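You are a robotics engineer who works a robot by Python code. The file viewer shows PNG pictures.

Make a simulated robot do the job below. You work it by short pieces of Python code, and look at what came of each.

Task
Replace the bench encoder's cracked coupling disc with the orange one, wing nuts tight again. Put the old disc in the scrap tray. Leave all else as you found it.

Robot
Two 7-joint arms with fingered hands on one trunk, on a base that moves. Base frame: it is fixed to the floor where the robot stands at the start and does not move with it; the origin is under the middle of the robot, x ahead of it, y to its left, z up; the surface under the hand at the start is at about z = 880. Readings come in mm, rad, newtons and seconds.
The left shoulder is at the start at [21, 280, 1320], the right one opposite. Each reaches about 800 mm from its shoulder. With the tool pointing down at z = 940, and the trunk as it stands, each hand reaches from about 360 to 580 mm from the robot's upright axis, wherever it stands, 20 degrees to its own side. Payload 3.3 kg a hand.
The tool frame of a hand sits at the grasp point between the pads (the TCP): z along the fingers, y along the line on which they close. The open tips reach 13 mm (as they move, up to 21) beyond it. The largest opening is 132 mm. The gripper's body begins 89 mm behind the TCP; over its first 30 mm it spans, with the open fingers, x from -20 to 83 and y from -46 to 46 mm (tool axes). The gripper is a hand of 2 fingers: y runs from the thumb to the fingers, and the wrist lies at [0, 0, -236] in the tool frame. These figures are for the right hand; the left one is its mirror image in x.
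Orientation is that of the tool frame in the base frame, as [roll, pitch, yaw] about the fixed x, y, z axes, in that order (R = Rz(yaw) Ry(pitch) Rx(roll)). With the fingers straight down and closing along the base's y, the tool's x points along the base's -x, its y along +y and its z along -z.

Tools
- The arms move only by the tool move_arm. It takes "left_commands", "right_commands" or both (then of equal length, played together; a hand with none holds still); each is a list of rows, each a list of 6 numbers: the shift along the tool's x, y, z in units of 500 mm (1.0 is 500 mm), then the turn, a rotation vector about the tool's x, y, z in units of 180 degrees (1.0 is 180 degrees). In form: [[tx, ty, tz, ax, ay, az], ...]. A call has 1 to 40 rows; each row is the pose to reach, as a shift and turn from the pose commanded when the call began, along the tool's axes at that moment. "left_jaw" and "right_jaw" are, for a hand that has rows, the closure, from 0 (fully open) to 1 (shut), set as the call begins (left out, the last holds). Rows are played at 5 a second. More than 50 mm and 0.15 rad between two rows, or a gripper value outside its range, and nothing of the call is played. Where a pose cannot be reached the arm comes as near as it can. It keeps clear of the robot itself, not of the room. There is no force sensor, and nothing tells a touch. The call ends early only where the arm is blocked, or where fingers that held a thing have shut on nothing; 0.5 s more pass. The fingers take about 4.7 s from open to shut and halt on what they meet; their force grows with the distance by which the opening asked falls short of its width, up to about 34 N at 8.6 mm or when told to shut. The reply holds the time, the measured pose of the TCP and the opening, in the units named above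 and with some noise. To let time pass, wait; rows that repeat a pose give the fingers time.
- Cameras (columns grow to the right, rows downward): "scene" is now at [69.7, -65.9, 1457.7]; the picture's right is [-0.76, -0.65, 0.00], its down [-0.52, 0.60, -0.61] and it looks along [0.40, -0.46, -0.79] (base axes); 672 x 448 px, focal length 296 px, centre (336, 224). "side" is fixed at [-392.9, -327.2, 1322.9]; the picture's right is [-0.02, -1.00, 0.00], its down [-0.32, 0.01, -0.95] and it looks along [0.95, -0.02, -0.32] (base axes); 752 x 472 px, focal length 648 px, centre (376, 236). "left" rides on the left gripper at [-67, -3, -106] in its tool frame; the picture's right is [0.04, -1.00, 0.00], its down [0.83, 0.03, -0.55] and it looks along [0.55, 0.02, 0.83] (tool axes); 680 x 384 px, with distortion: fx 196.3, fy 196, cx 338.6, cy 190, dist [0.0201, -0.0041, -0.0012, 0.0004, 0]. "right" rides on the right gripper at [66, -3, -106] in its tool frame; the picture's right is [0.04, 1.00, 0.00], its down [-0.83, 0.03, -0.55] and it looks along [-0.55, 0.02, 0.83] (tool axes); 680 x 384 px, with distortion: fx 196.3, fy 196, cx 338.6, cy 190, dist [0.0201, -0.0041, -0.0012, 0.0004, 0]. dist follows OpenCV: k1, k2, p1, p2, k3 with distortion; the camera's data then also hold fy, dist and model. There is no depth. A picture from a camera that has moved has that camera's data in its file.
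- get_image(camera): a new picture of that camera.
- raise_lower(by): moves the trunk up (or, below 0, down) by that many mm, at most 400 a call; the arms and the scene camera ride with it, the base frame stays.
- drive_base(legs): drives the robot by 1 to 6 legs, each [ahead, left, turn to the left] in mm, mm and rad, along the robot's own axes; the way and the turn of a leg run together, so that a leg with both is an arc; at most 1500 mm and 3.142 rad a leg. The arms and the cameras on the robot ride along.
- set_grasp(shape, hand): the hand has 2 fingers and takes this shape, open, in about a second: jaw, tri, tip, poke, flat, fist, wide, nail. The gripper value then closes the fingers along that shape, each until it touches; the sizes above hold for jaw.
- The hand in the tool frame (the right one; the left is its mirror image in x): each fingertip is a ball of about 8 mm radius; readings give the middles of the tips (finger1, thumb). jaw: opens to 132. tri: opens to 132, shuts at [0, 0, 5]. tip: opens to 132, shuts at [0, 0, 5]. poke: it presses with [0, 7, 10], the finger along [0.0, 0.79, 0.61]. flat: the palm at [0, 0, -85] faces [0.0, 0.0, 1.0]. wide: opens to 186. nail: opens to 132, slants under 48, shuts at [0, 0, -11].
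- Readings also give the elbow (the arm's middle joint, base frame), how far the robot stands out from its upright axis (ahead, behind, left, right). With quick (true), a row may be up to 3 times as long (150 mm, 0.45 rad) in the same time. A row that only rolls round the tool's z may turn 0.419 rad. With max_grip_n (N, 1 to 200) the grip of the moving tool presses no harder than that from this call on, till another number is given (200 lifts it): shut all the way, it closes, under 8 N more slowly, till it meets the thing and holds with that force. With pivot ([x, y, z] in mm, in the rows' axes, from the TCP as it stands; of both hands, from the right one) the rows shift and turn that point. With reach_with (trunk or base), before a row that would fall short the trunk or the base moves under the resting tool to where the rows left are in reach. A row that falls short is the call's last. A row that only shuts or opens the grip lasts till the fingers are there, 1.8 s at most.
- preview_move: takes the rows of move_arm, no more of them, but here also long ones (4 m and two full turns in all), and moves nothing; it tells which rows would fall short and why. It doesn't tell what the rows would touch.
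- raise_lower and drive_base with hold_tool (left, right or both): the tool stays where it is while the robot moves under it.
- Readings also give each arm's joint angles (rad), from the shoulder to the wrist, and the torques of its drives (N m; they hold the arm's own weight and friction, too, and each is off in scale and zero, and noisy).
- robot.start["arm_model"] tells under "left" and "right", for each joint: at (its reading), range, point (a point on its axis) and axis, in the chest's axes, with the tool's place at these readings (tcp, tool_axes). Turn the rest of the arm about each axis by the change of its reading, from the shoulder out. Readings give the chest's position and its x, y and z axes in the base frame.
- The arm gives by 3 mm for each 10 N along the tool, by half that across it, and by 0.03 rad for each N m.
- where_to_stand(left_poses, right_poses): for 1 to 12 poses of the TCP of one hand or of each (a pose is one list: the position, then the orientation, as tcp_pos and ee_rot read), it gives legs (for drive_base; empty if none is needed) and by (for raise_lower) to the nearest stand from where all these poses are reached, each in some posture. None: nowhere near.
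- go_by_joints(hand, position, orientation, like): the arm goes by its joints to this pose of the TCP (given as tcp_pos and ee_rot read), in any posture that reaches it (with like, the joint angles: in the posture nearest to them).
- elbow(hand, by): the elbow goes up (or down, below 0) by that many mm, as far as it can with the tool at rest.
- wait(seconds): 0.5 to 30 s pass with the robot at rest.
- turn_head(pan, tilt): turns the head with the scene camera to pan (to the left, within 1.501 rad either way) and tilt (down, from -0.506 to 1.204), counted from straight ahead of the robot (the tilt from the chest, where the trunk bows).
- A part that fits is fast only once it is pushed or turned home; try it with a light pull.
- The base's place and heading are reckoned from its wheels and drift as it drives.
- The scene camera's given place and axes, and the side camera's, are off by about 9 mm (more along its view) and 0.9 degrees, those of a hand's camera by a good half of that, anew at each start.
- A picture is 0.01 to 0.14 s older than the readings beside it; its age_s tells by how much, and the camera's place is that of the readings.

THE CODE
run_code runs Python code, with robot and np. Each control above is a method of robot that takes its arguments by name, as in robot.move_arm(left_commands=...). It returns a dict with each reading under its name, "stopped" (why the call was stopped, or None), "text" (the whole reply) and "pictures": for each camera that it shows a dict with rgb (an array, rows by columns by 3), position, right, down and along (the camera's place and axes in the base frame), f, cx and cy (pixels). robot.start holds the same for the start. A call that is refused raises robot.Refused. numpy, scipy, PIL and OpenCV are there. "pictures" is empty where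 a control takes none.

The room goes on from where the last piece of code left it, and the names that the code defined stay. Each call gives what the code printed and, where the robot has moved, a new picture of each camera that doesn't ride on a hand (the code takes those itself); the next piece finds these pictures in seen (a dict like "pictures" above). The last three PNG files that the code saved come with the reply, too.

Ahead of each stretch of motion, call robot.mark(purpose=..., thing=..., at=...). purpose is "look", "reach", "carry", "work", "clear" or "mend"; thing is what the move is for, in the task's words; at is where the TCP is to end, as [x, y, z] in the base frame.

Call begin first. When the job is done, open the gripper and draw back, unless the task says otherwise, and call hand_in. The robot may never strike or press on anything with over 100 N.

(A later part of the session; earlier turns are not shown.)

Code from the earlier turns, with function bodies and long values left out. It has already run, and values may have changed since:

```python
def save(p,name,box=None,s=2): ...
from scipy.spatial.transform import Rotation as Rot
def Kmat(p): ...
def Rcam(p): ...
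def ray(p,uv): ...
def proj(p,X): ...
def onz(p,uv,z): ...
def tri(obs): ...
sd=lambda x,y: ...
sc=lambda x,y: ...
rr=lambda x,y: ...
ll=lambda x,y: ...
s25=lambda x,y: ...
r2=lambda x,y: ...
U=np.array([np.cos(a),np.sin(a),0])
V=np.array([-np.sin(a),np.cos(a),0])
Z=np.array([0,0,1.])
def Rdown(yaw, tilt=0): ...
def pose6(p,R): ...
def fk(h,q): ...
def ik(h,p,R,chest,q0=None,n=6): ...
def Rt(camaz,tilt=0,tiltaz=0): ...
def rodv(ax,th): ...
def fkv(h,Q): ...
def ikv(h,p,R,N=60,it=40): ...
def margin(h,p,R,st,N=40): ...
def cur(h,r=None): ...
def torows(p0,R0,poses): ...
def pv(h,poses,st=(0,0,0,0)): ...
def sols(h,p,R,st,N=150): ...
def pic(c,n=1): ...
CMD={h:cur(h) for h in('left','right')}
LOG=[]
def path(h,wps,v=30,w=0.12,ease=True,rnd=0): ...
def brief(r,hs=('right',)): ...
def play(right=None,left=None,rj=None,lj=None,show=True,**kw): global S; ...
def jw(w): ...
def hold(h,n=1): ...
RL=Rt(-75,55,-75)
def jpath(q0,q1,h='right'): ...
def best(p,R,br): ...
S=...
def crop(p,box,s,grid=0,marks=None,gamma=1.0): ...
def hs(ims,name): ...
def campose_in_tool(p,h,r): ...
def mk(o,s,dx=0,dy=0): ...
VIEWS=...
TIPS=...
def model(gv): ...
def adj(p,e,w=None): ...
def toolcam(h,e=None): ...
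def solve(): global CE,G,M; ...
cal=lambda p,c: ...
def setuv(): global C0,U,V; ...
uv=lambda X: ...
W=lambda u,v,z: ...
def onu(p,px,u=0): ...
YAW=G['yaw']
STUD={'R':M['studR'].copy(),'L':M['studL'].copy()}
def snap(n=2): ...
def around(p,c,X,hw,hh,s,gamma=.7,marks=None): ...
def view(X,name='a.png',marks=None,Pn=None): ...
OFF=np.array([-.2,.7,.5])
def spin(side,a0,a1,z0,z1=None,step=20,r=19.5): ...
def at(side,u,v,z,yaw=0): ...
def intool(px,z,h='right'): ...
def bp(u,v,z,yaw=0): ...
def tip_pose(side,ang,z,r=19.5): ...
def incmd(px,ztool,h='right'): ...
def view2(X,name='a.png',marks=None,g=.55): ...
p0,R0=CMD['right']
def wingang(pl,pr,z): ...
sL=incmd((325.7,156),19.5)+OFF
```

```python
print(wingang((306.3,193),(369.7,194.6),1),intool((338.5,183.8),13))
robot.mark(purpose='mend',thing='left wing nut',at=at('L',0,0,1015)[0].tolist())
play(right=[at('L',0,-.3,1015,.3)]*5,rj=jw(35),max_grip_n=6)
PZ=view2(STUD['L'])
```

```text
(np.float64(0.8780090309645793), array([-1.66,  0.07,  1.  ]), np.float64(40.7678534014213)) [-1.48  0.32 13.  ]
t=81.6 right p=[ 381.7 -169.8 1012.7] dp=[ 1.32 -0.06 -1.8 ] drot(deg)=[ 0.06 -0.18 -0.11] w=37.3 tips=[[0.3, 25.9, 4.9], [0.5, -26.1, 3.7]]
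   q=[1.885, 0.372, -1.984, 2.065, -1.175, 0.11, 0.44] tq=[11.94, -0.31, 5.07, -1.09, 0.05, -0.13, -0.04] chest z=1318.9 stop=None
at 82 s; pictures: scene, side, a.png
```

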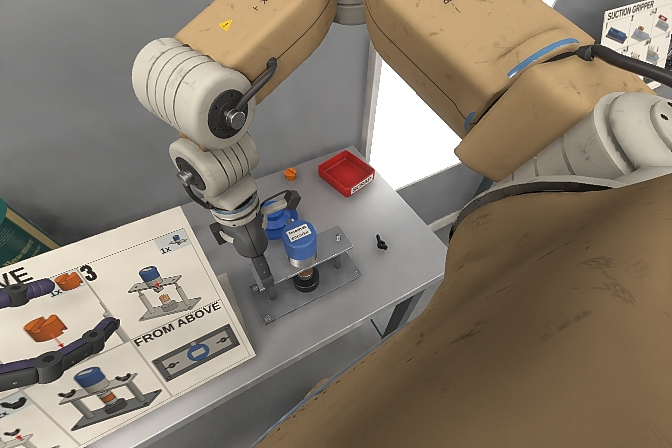

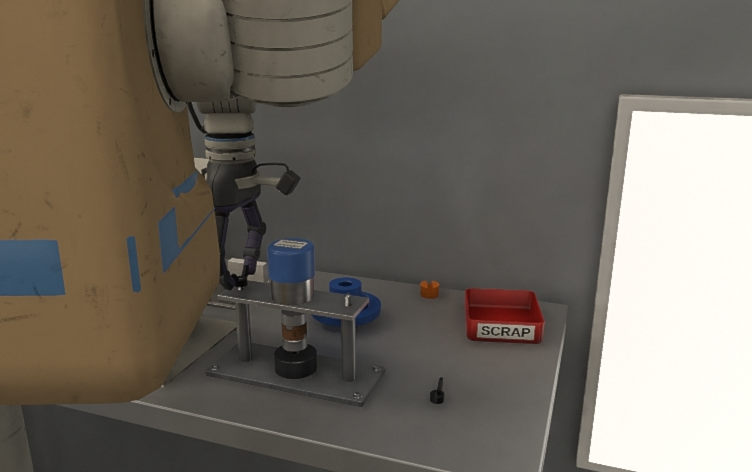

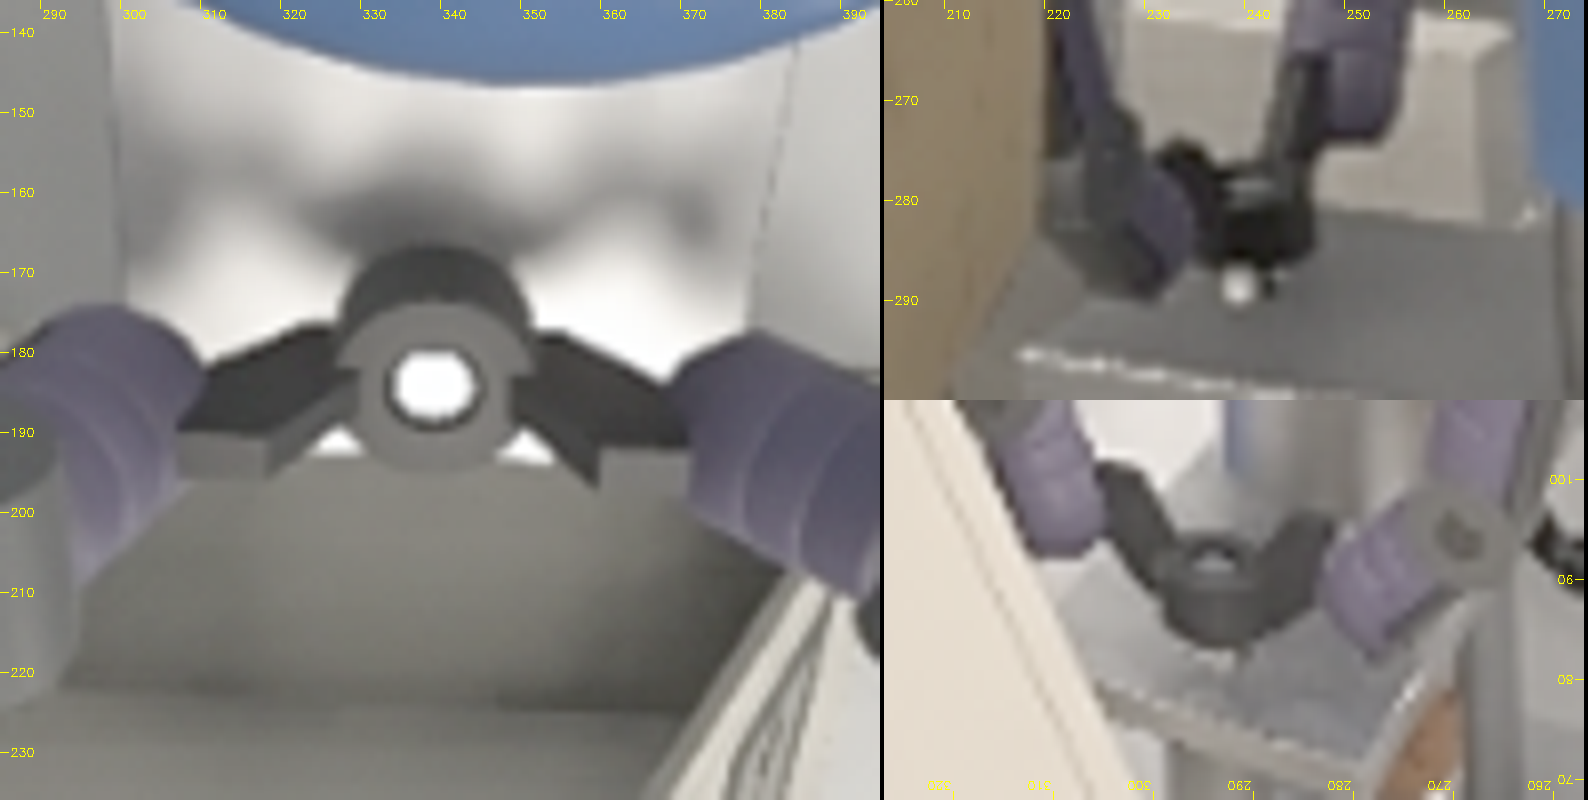

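```python
robot.mark(purpose='carry',thing='left wing nut',at=bp(0,-150,900.5)[0].tolist())
play(right=[at('L',0,-.3,z,.3) for z in (1017,1020,1024,1030,1036)])
P1=view2(STUD['L']+[0,0,15])
```

```text
t=82.9 right p=[ 381.3 -168.5 1034.5] dp=[ 0.92  1.24 -1.  ] drot(deg)=[ 0.06 -0.18 -0.11] w=36.2 tips=[[0.3, 25.9, 4.9], [0.3, -25.7, 5.1]]
   q=[1.934, 0.382, -1.95, 2.082, -1.201, 0.169, 0.454] tq=[11.75, -0.71, 4.94, -1.76, 0.02, 0.02, -0.09] chest z=1318.9 stop=None
at 83 s; pictures: scene, side, a.png
```

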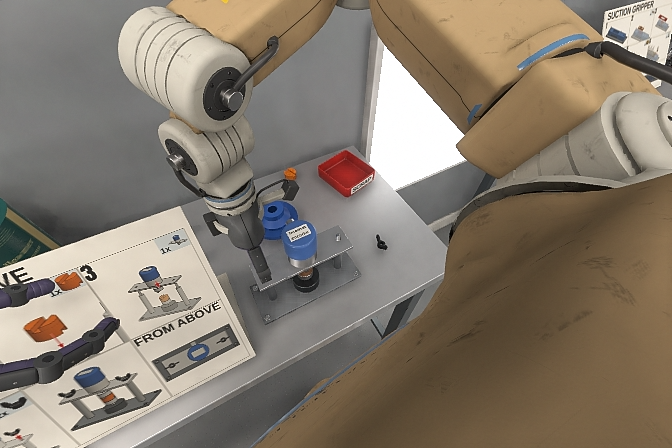

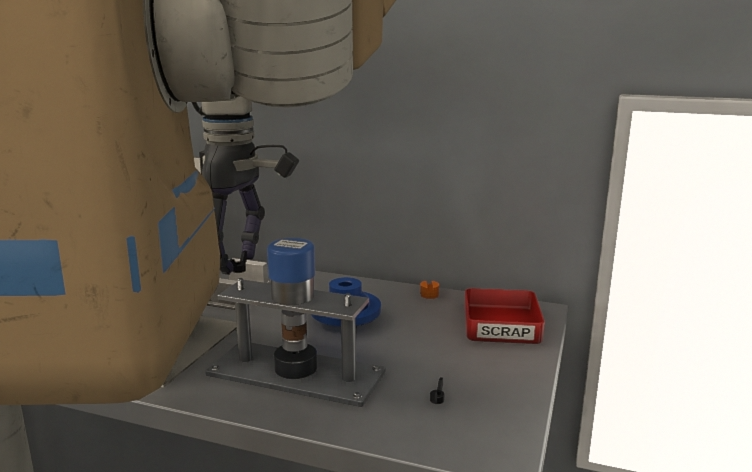

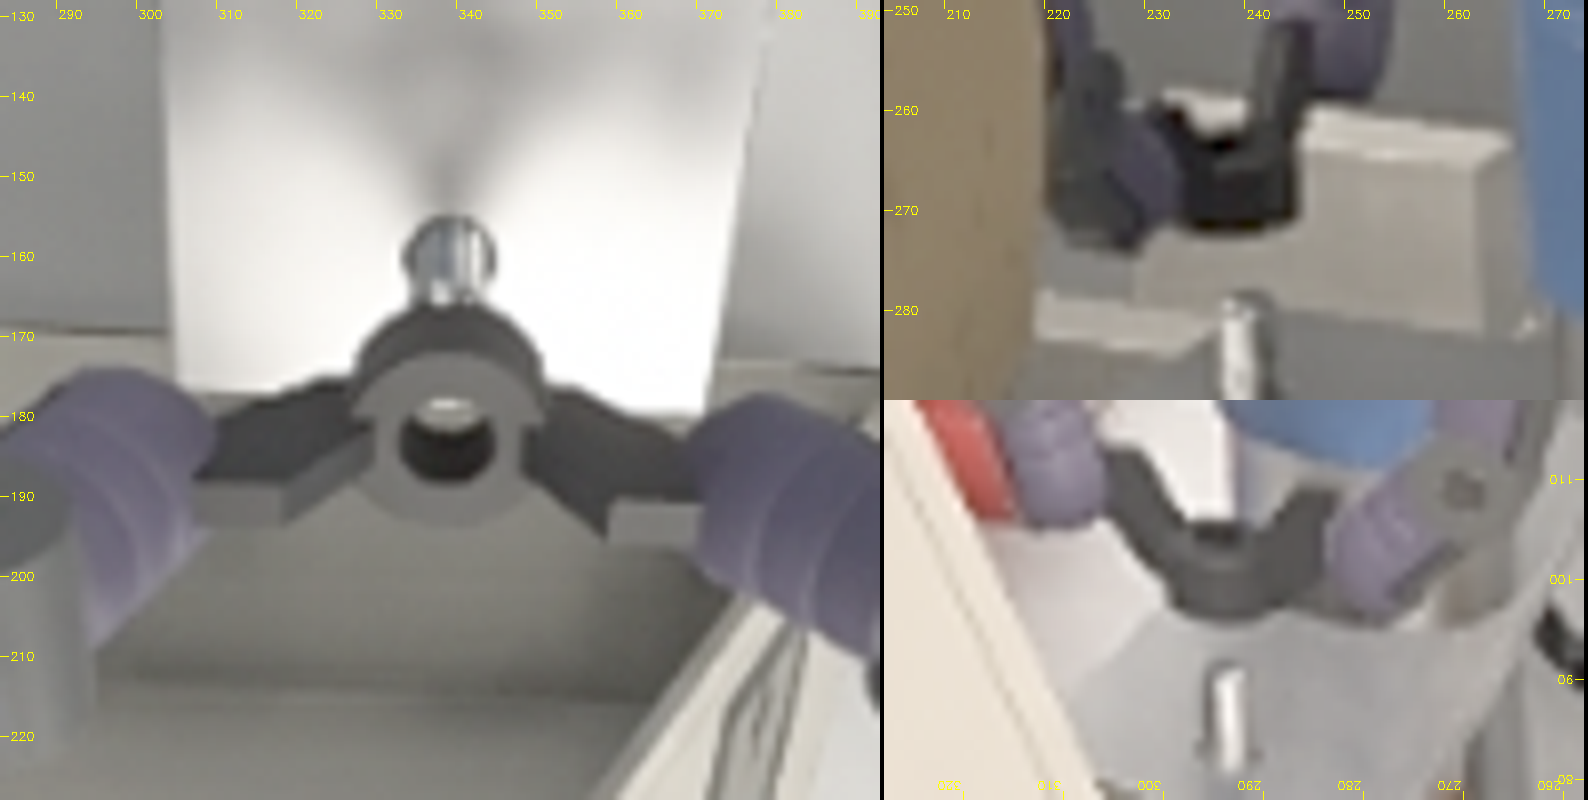

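```python
lp=np.array([l[1]['left_tcp_pos'] for l in LOG[1:]]); lr=Rot.from_euler('xyz',[l[1]['left_ee_rot'] for l in LOG[1:]])
print(lp.mean(0),lp.std(0),np.degrees((lr.mean()*RL.inv()).as_rotvec()))
CMD['left']=(lp.mean(0),lr.mean())
AL=RL.apply([0,0,1.]); 
CENTER=(STUD['L']+STUD['R'])/2; print(CENTER,C0,np.linalg.norm(STUD['L']-STUD['R']))
GL=np.array([353.6,-239.8,1042])-5*AL
robot.mark(purpose='carry',thing='left wing nut',at=bp(0,-150,900.5)[0].tolist())
rows=path('right',[at('L',0,0,1098),bp(0,-70,1098),bp(0,-150,1030),bp(0,-150,910)],v=28,rnd=.8)+[bp(0,-150,904),bp(0,-150,901.3)]
lrows=hold('left',10)+path('left',[(GL-130*AL+[0,0,10],RL),(GL-60*AL,RL)],v=28,rnd=1)
print(len(rows),len(lrows))
play(right=rows,left=lrows)
P2=view(W(0,-150,890),'a.png',marks=[W(0,-150,879.5)])
save(P2['left']['rgb'][::-1,::-1],'left.png')
```

```text
[ 403.42   23.33 1164.36] [0.44 0.84 0.24] [-0.02  0.04  0.01]
[ 353.62 -239.33 1001.39] [ 353.61 -240.2     0.  ] 150.88104033955753
19 21
t=88.3 right p=[ 302.3 -380.5  901.9] dp=[1.13 0.86 1.1 ] drot(deg)=[ 0.16 -0.22  0.19] w=36.2 tips=[[0.3, 25.9, 4.9], [0.3, -25.7, 5.1]]
   q=[1.58, 1.162, -2.161, 2.171, -1.065, -0.319, -0.29] tq=[7.13, -0.6, 4.4, 0.25, 0.0, -0.07, 0.0] chest z=1320.3 stop=None
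t=88.3 left p=[ 340.8 -189.5 1077.6] dp=[ 0.98 -1.13 -1.68] drot(deg)=[0.1  0.05 0.09] w=80.0 tips=[[0.4, 47.5, 5.3], [0.0, -48.4, 5.0]]
   q=[1.318, -0.033, -1.593, 1.881, -0.648, -0.646, 0.148] tq=[10.73, -2.43, 5.95, 1.25, 1.22, -0.18, 0.08] chest z=1320.3 stop=None
at 88 s; pictures: scene, side, a.png, left.png
```

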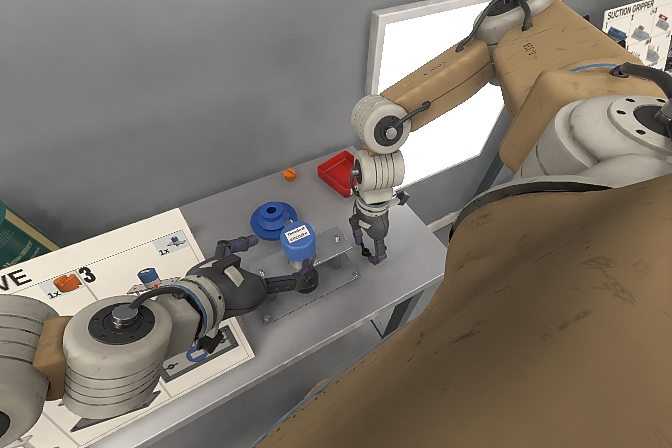

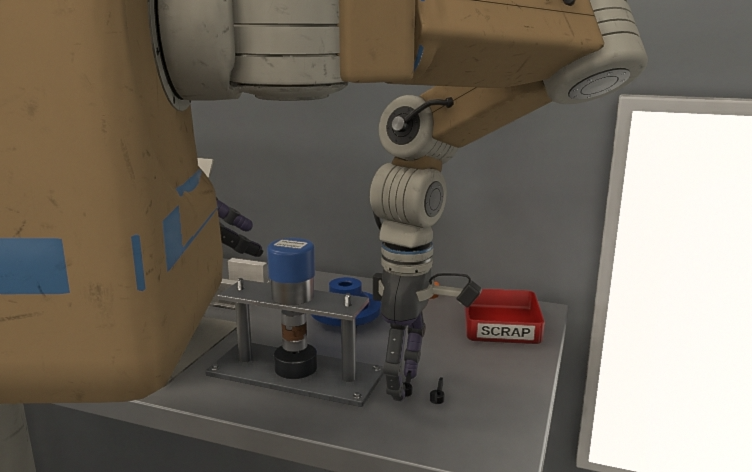

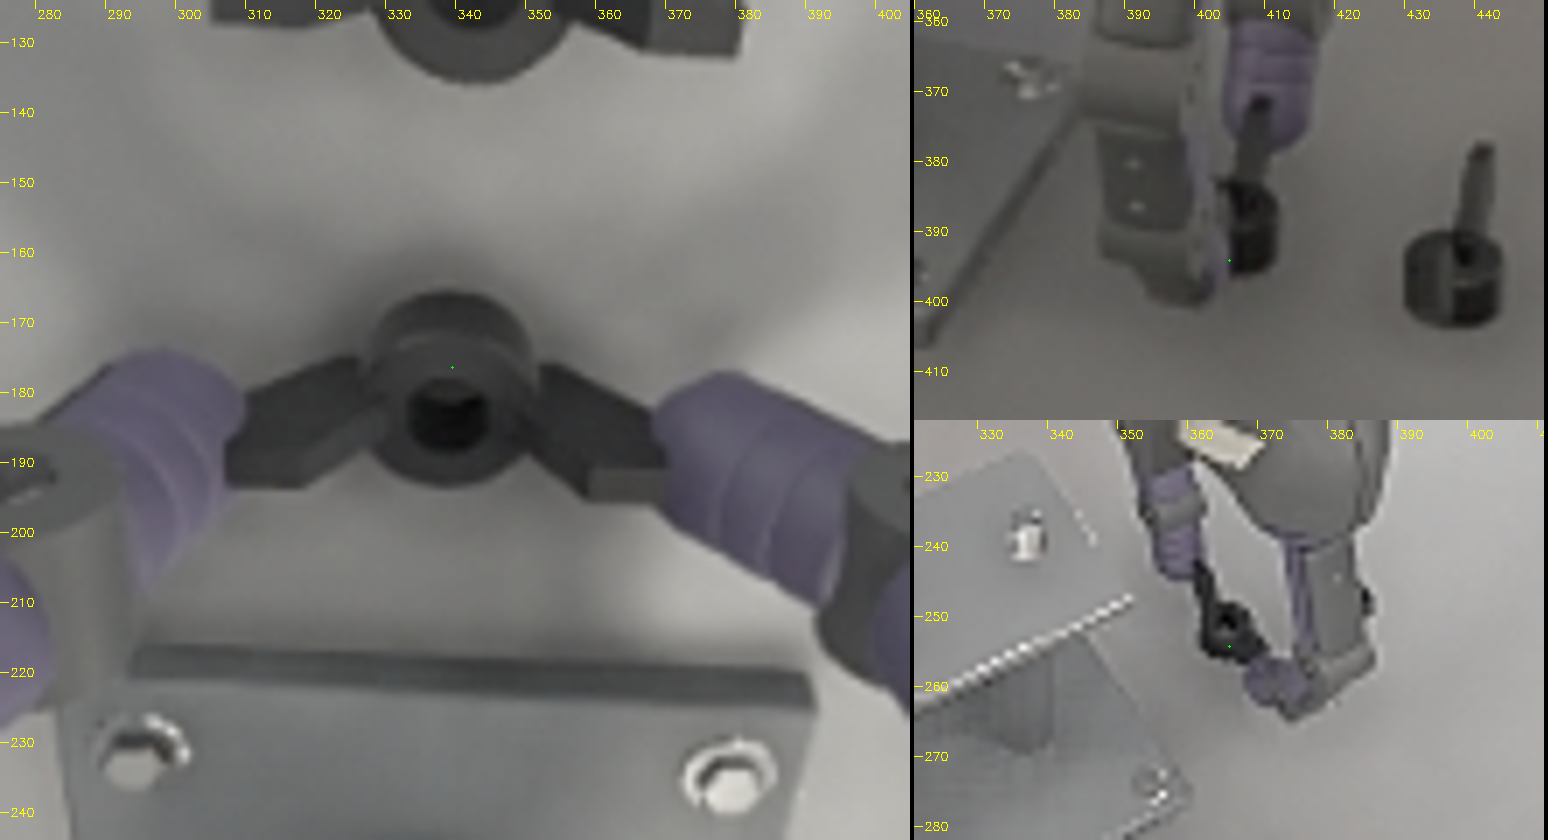

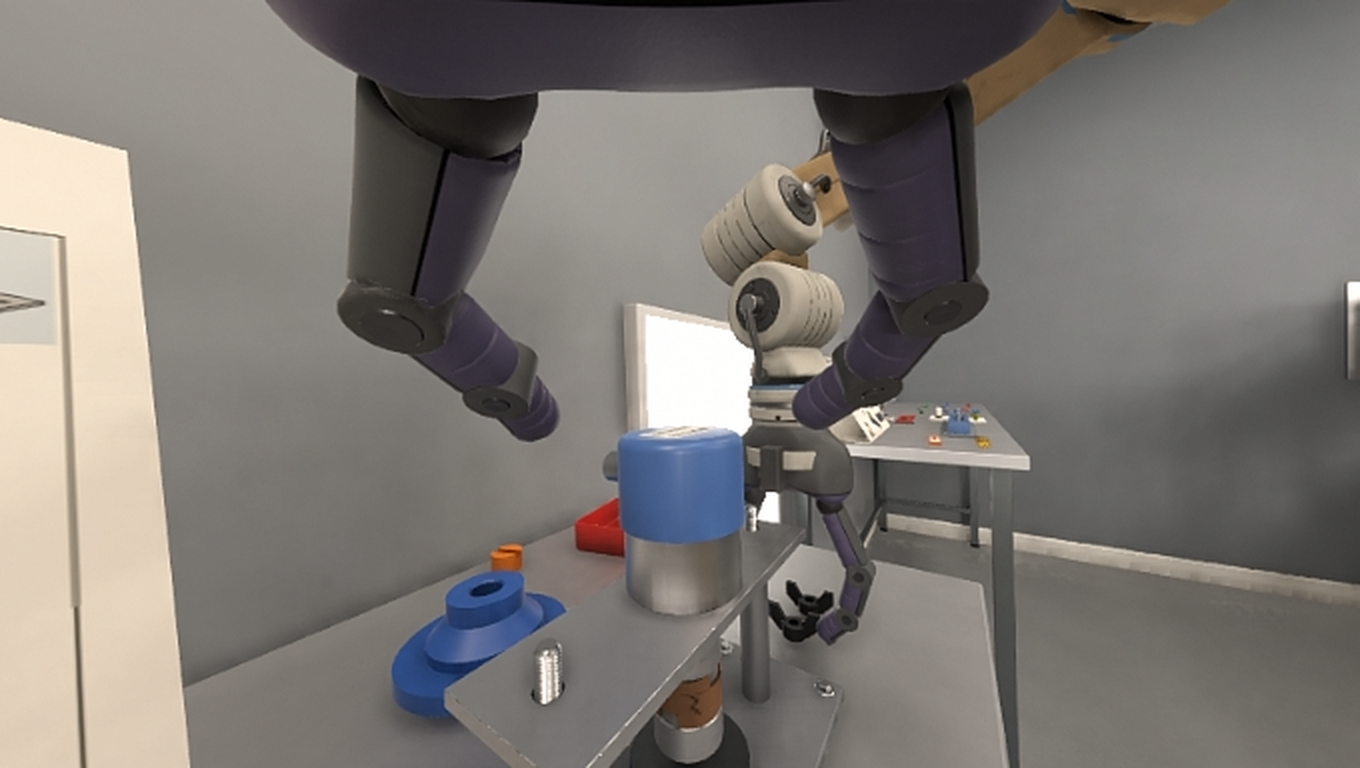

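```python
robot.mark(purpose='clear',thing='left wing nut',at=bp(0,-150,930)[0].tolist())
play(right=[bp(0,-150,899.4)]*4,rj=jw(50))
P3=view(W(0,-150,890),'a.png',marks=[W(0,-150,879.5)])
tc=toolcam('left'); tp=proj(tc,S['left_fingertips']); print(tp)
q=cal(P3['left'],'left')
ring=lambda c,r,z,n=36:[np.array([c[0]+r*np.cos(t),c[1]+r*np.sin(t),z]) for t in np.linspace(0,2*np.pi,n,endpoint=False)]
mk_=np.vstack([tp,proj(q,ring(CENTER,29,1020)+ring(CENTER,29,1055)+[STUD['L'],STUD['R'],M['pFL'],M['pBL'],M['pFR'],M['sFR']])])
hs([crop(P3['left'],(245,0,465,200),6,20,mk_)],'b.png')
```

```text
t=89.3 right p=[ 301.7 -380.6  898.4] dp=[ 0.53  0.76 -0.5 ] drot(deg)=[ 0.2  -0.11  0.19] w=49.8 tips=[[0.3, 33.4, 4.9], [-0.1, -34.1, 5.8]]
   q=[1.573, 1.161, -2.162, 2.166, -1.056, -0.325, -0.297] tq=[7.65, -0.14, 3.92, 1.03, 0.06, -0.11, -0.01] chest z=1320.3 stop=None
[[270.93 184.5 ]
 [414.9  178.35]]
at 89 s; pictures: scene, side, a.png, b.png
```

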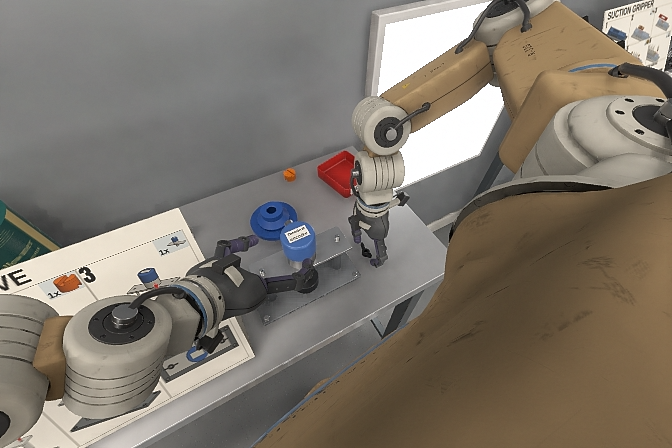

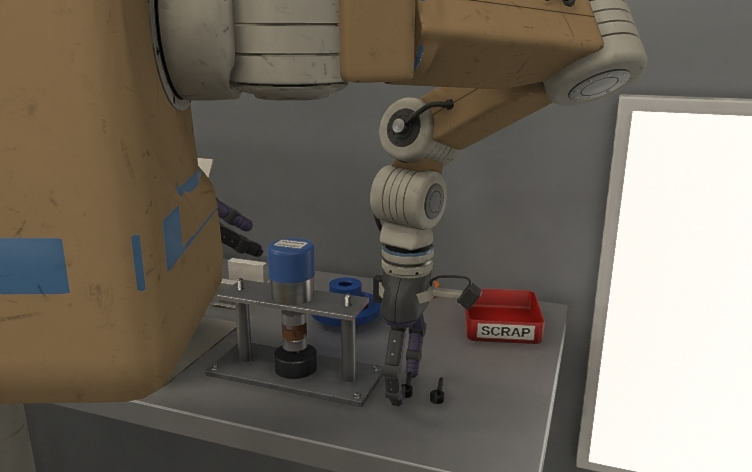

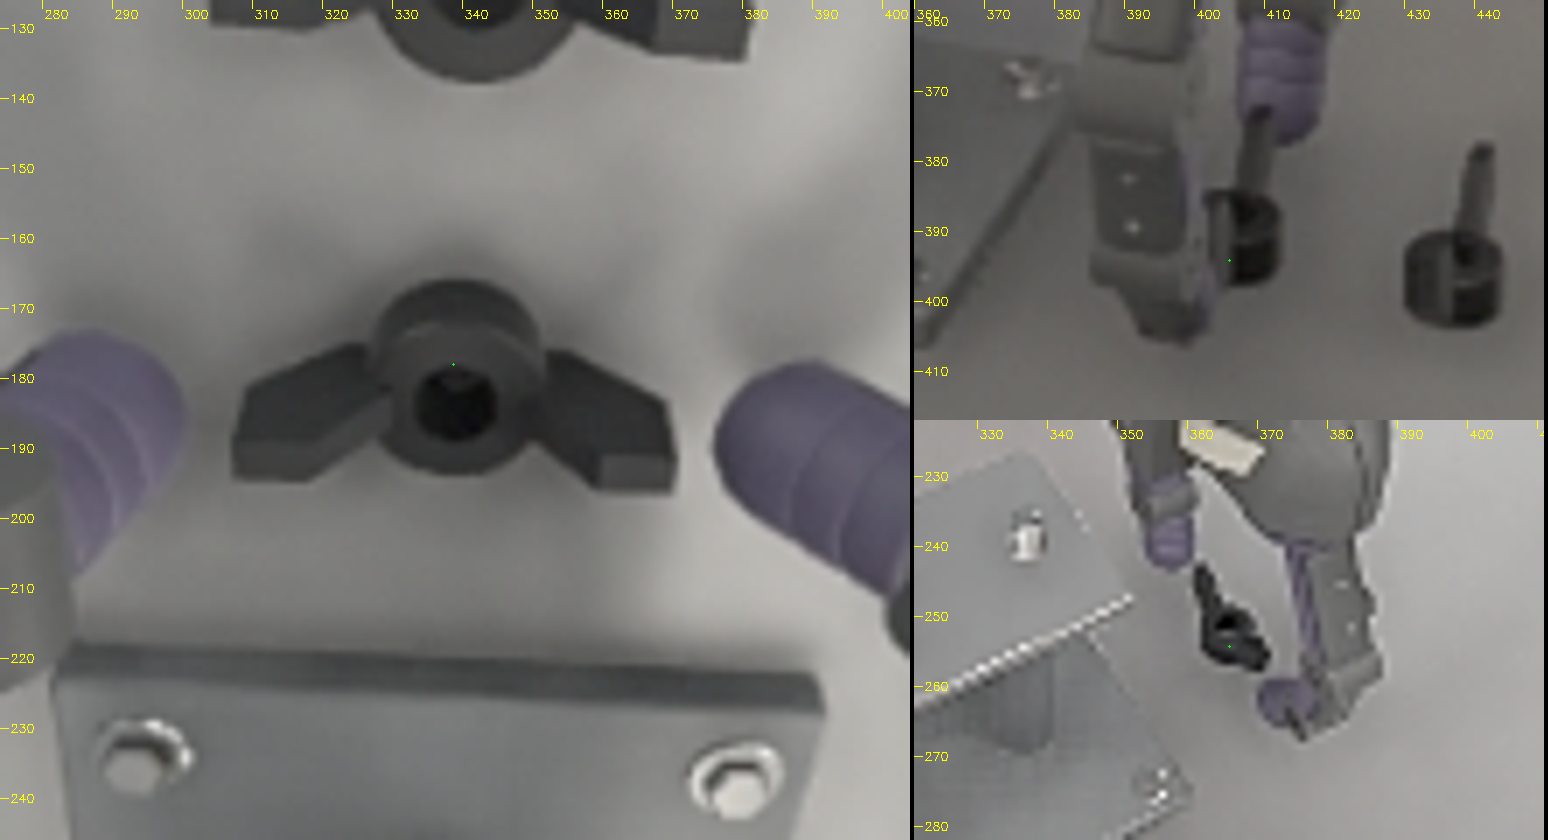

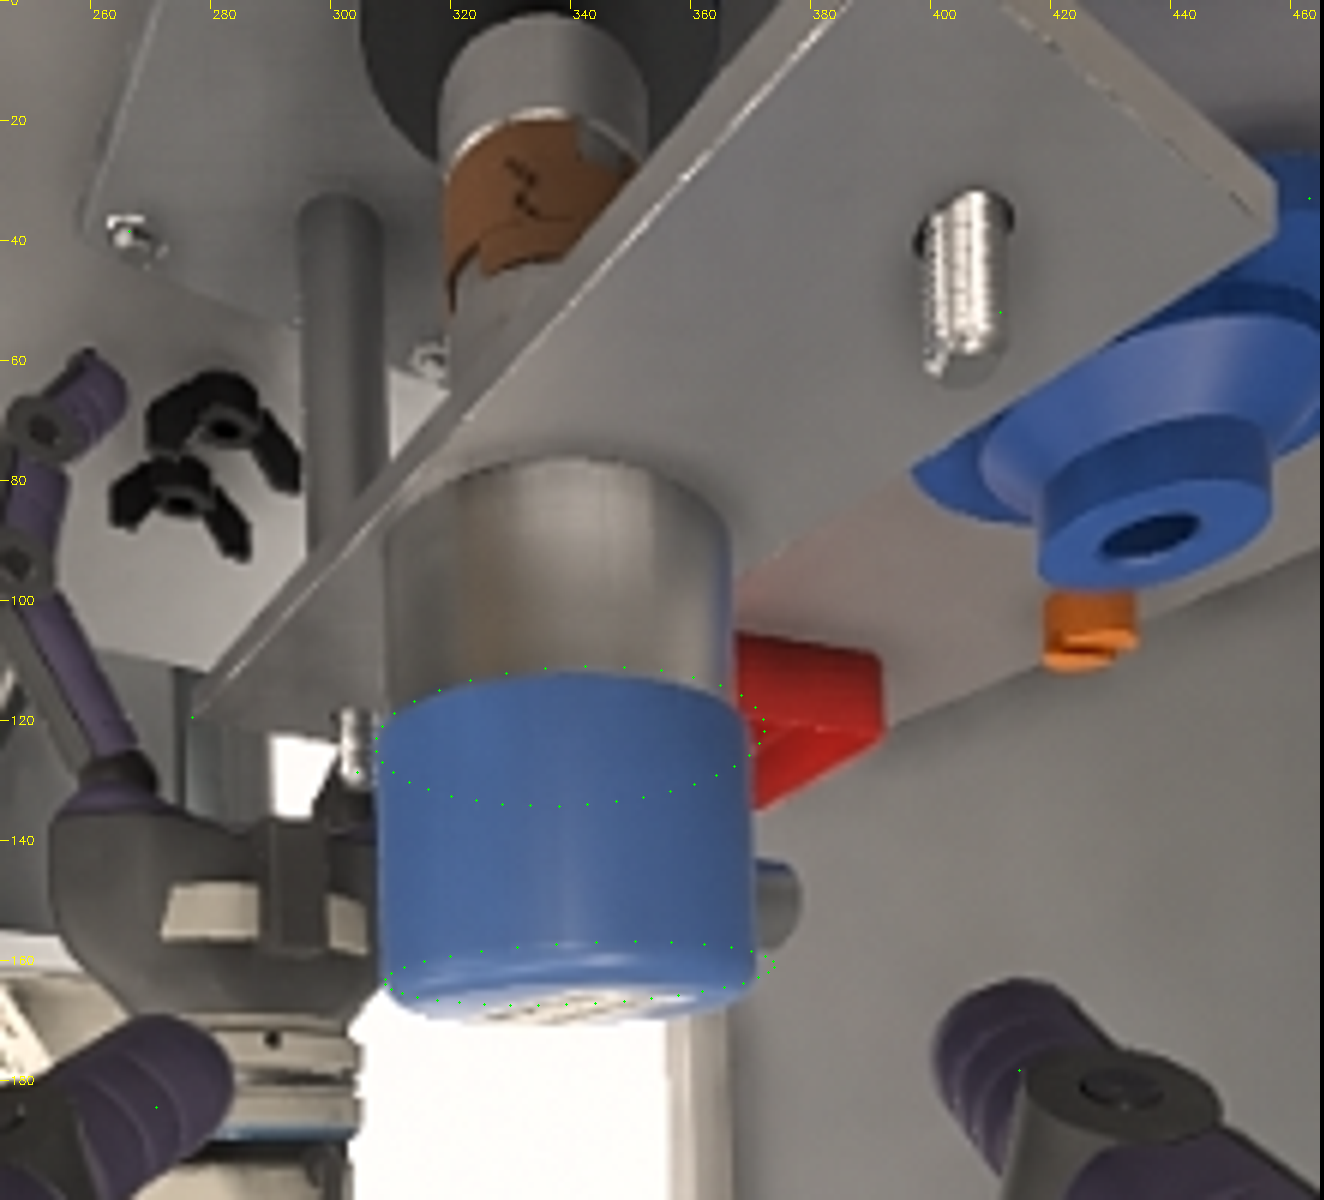

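```python
VIEWS.append(('left',P3['left'],.7,dict(studL=(405.6,60.3),studR=(304.2,130),pFR=(277,119.5),pBL=(457.8,39),sFR=(266.8,39.3),orange=(426.5,108.5),blue=(436.5,89.3))))
TIPS+=[('left',[0.2,47.8,5.2],(271.3,181.6)),('left',[0.1,-48.2,5.1],(413.7,176.3))]
CE0=dict(CE); solve(); CE['right']=CE0['right']
q=cal(P3['left'],'left')
for px in [(307.6,140),(370.8,140)]:
    o,v=ray(q,px); n=np.cross(v,Z); n/=np.linalg.norm(n); print((CENTER-o)@n)
```

```text
right rms 0.29 w [-0.49  0.45  0.4   0.01 -0.01  0.06] {}
right rms 0.35 w [ 0.   -0.74  0.04 -0.11 -0.05  0.01] {'sBR': [0.1, 1.0], 'studR': [-0.5, 0.8]}
right rms 0.24 w [ 0.75 -0.89 -0.11 -0.11 -0.03  0.1 ] {}
side rms 0.49 w [-0. -0.  0. -0. -0. -0.] {'pFR': [-0.9, -0.1], 'lBR': [0.3, 1.0], 'sFR': [0.4, 0.9]}
left rms 0.48 w [ 0.06 -0.24  0.07  0.01 -0.06 -0.01] {'lFR': [-0.9, -0.6]}
left rms 0.43 w [ 1.33 -0.92 -0.82 -0.16 -0.28 -0.18] {'studL': [0.8, 0.8]}
scene rms 0.46 w [ 0.05 -0.47 -0.13  0.04  0.1  -0.04] {'studR': [-0.3, -0.9], 'pFL': [1.3, -1.1], 'lBL': [-0.5, 1.0]}
left rms 0.26 w [ 0.41  0.96 -0.78 -0.04  0.18  0.11] {}
tip [-0.01 -1.31]
tip [-1.43  0.28]
tip [ 0.36 -0.73]
tip [0.5  0.74]
tip [-0.18  0.2 ]
tip [-0.22  0.25]
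{'x': (353.0, 0.4), 'y': (-240.9, 0.5), 'yaw': (-20.5, 0.1), 'pL': (91.4, 0.3), 'pW': (28.3, 0.1), 'pz': (990.6, 0.7), 'bL': (108.9, 0.4), 'bW': (43.8, 0.2), 'bz': (887.3, 1.0), 'sL': (99.4, 0.3), 'sW': (34.8, 0.2), 'sz': (889.7, 1.0), 'lL': (18.0, 0.1), 'lW': (10.9, 0.1), 'lz': (1060.8, 0.5), 'st': (74.4, 0.3), 'stz': (1003.2, 0.7), 'bx': (513.8, 1.0), 'by': (-302.4, 0.7), 'bzz': (940.4, 1.1), 'ox': (605.3, 1.9), 'oy': (-440.8, 1.1), 'oz': (901.1, 1.7)}
{'right': array([ 0.4 , -4.68, -0.4 ,  0.21,  0.14, -0.28]), 'left': array([-1.73,  0.1 , -3.35, -0.65, -0.14,  0.07]), 'side': array([ 1.03,  1.64, -7.44,  0.04,  0.1 , -0.23]), 'scene': array([ 4.42, -3.73,  6.14, -0.4 ,  0.23, -0.  ])}
[ 326.97 -310.59 1003.18] [ 379.12 -171.21 1003.18]
-29.860208192776916
27.126229599656547
at 89 s; pictures: none, as the robot has not moved
```

```python
GL=np.array([353.0,-240.7,1043])-[.7,-.8,-1.3]-5*AL
robot.mark(purpose='reach',thing='bench encoder',at=GL.tolist())
lrows=path('left',[(GL,RL)],v=12)
play(left=lrows,right=path('right',[bp(0,-150,925),bp(0,-160,960)],v=12,rnd=1),lj=jw(72))
P4=snap(3)
q=cal(P4['left'],'left')
hs([crop(P4['left'],(225,0,485,230),4,20,proj(q,ring(CENTER,29,1020)+ring(CENTER,29,1055)))[::-1,::-1],np.vstack([crop(P4['side'],(200,200,380,315),4,20,gamma=.7),crop(P4['scene'],(210,190,390,305),4,20,gamma=.7)])],'a.png')
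```

```text
t=91.2 right p=[ 297.1 -392.7  958.2] dp=[-0.56 -1.97 -1.3 ] drot(deg)=[ 0.16 -0.22  0.19] w=49.8 tips=[[0.3, 33.4, 4.9], [-0.1, -34.4, 5.5]]
   q=[1.758, 1.274, -2.08, 2.307, -1.281, -0.187, -0.223] tq=[6.23, -2.22, 4.36, 0.18, 0.05, -0.1, 0.0] chest z=1320.3 stop=None
t=91.2 left p=[ 352.2 -237.9 1045.9] dp=[ 0.96 -1.96 -1.27] drot(deg)=[0.1  0.05 0.09] w=70.8 tips=[[0.2, 43.2, 6.0], [-0.5, -44.4, 4.9]]
   q=[1.25, -0.171, -1.655, 1.618, -0.517, -0.581, -0.005] tq=[10.7, -3.31, 6.14, 1.65, 1.23, -0.12, 0.1] chest z=1320.3 stop=None
at 91 s; pictures: scene, side, a.png
```

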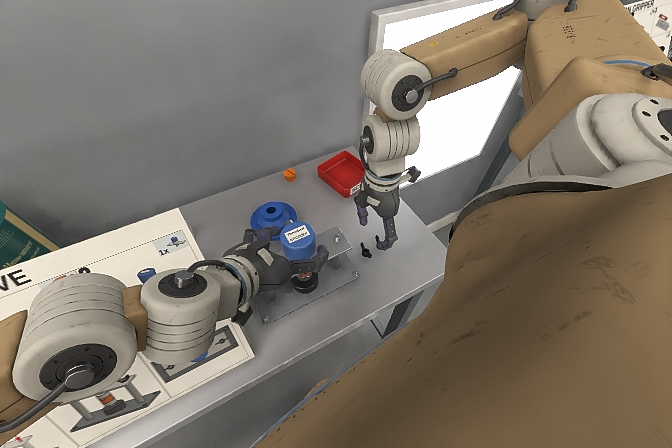

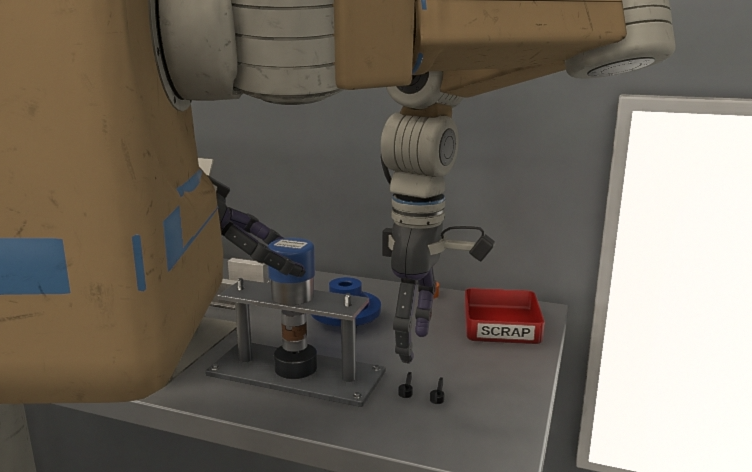

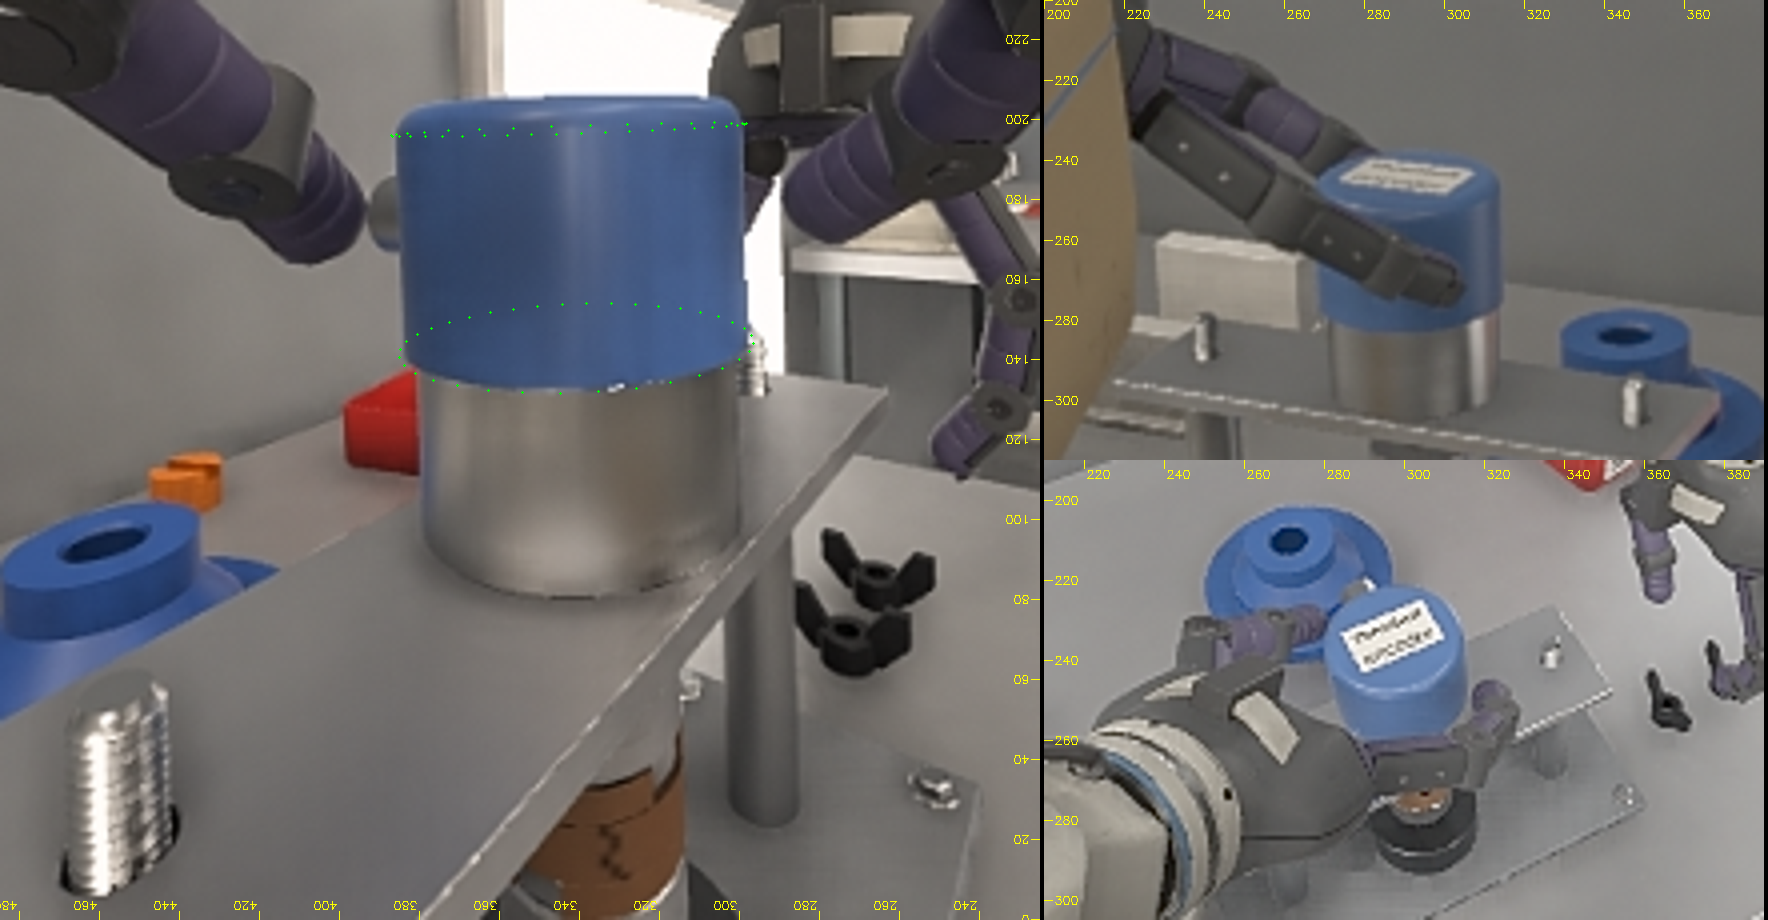

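```python
robot.mark(purpose='reach',thing='bench encoder',at=GL.tolist())
play(left=hold('left',6),lj=1,max_grip_n=200)
def viewL(name='a.png'):
    Pn=snap(3)
    hs([crop(Pn['left'],(225,0,485,230),4,0)[::-1,::-1],np.vstack([crop(Pn['side'],(200,200,380,360),4,20,gamma=.7),crop(Pn['scene'],(210,210,390,290),4,20,gamma=.7)])],name); return Pn
P5=viewL()
```

```text
t=94.1 left p=[ 352.4 -237.9 1045.7] dp=[ 1.16 -1.96 -1.47] drot(deg)=[0.11 0.01 0.03] w=50.6 tips=[[-0.2, 32.7, 4.1], [0.4, -32.7, 3.5]]
   q=[1.25, -0.171, -1.655, 1.618, -0.517, -0.583, -0.005] tq=[11.06, -3.46, 6.64, 2.11, 1.44, 0.13, 0.13] chest z=1320.4 stop=None
at 94 s; pictures: scene, side, a.png
```

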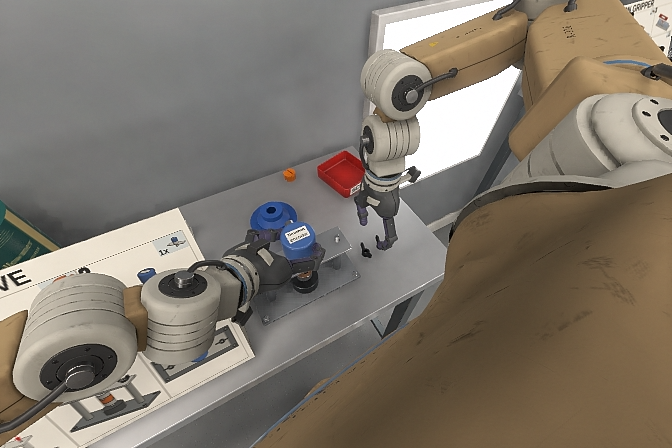

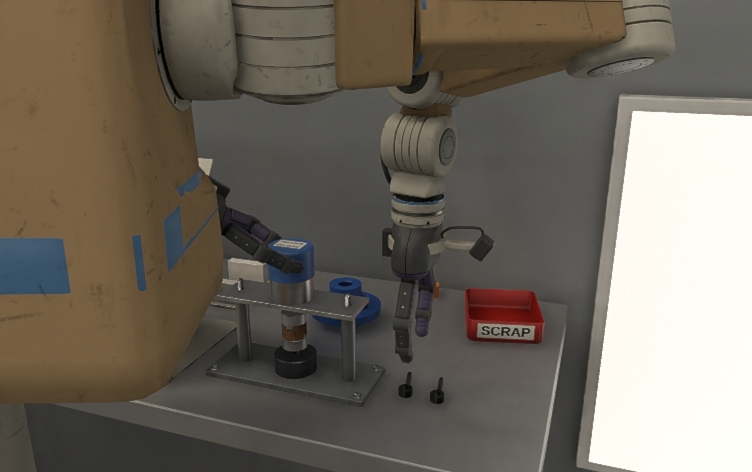

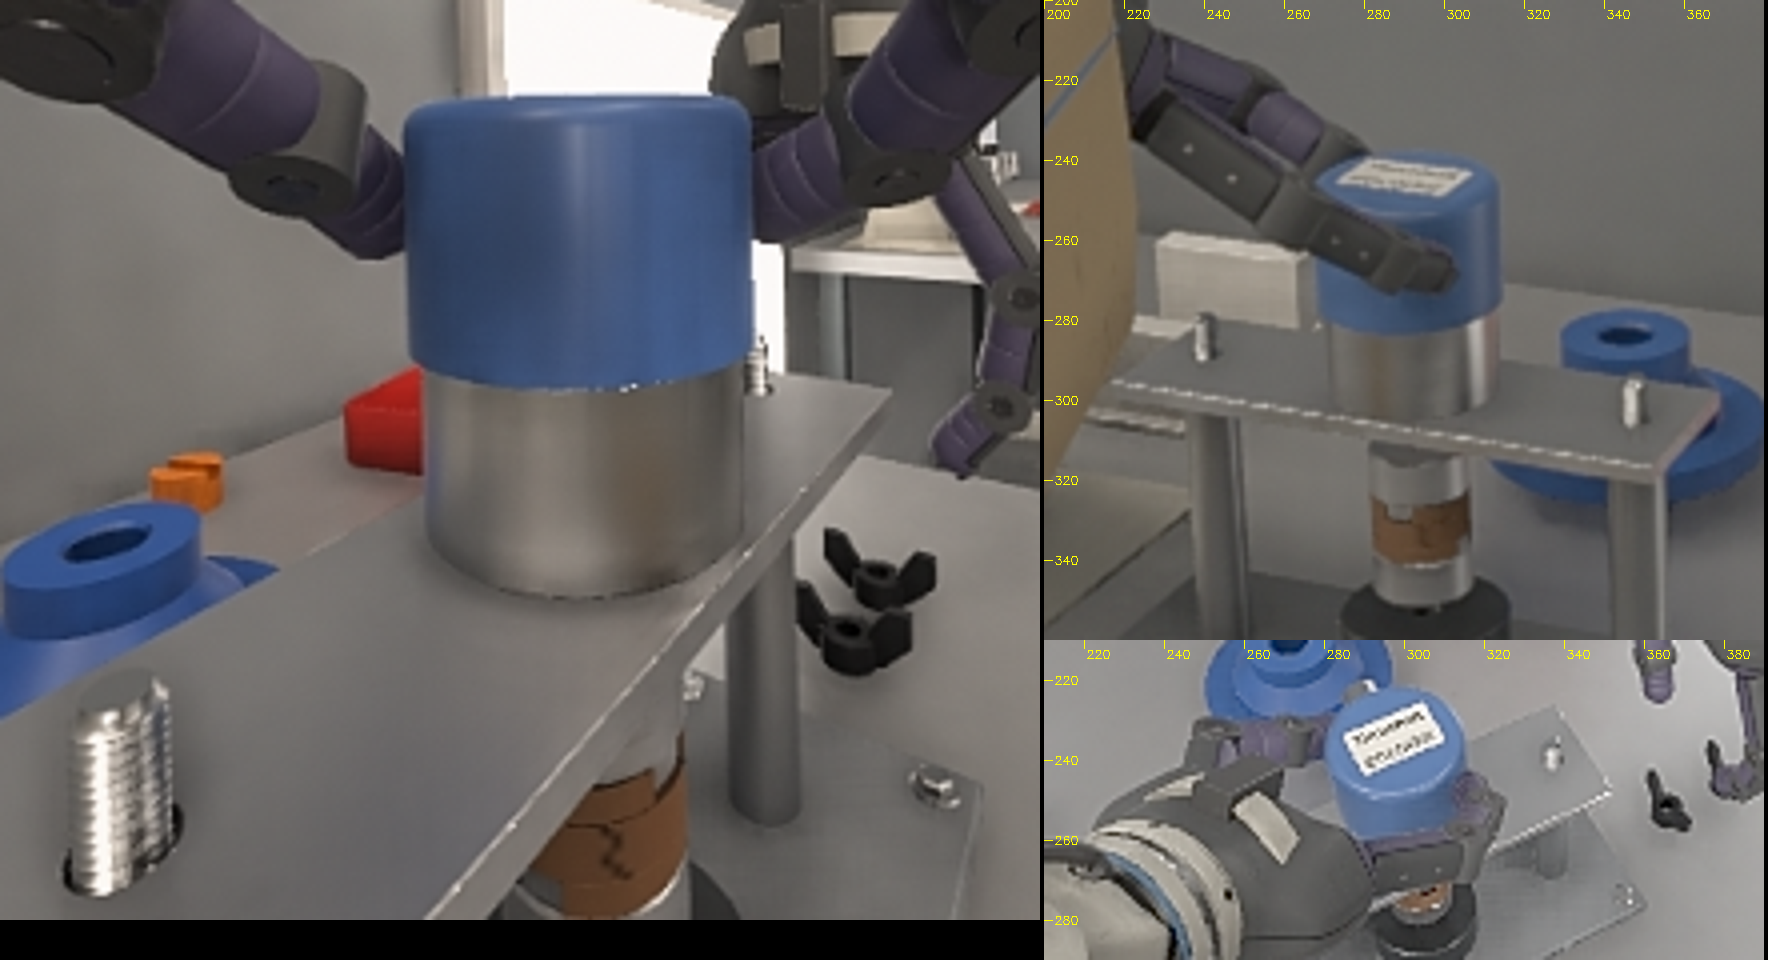

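```python
robot.mark(purpose='carry',thing='bench encoder',at=[345,-10,1160])
play(left=[(GL+dz*Z,RL) for dz in (1.5,4,7,10,14,18,23,28,32)])
P6=viewL()
```

```text
t=96.4 left p=[ 352.  -238.  1078.5] dp=[ 0.76 -2.06 -0.67] drot(deg)=[0.11 0.01 0.14] w=50.6 tips=[[-0.2, 32.7, 4.1], [0.4, -32.7, 3.5]]
   q=[1.332, -0.18, -1.583, 1.663, -0.632, -0.579, 0.113] tq=[11.99, -4.05, 8.05, 1.34, 2.17, -0.12, 0.11] chest z=1318.8 stop=None
at 96 s; pictures: scene, side, a.png
```

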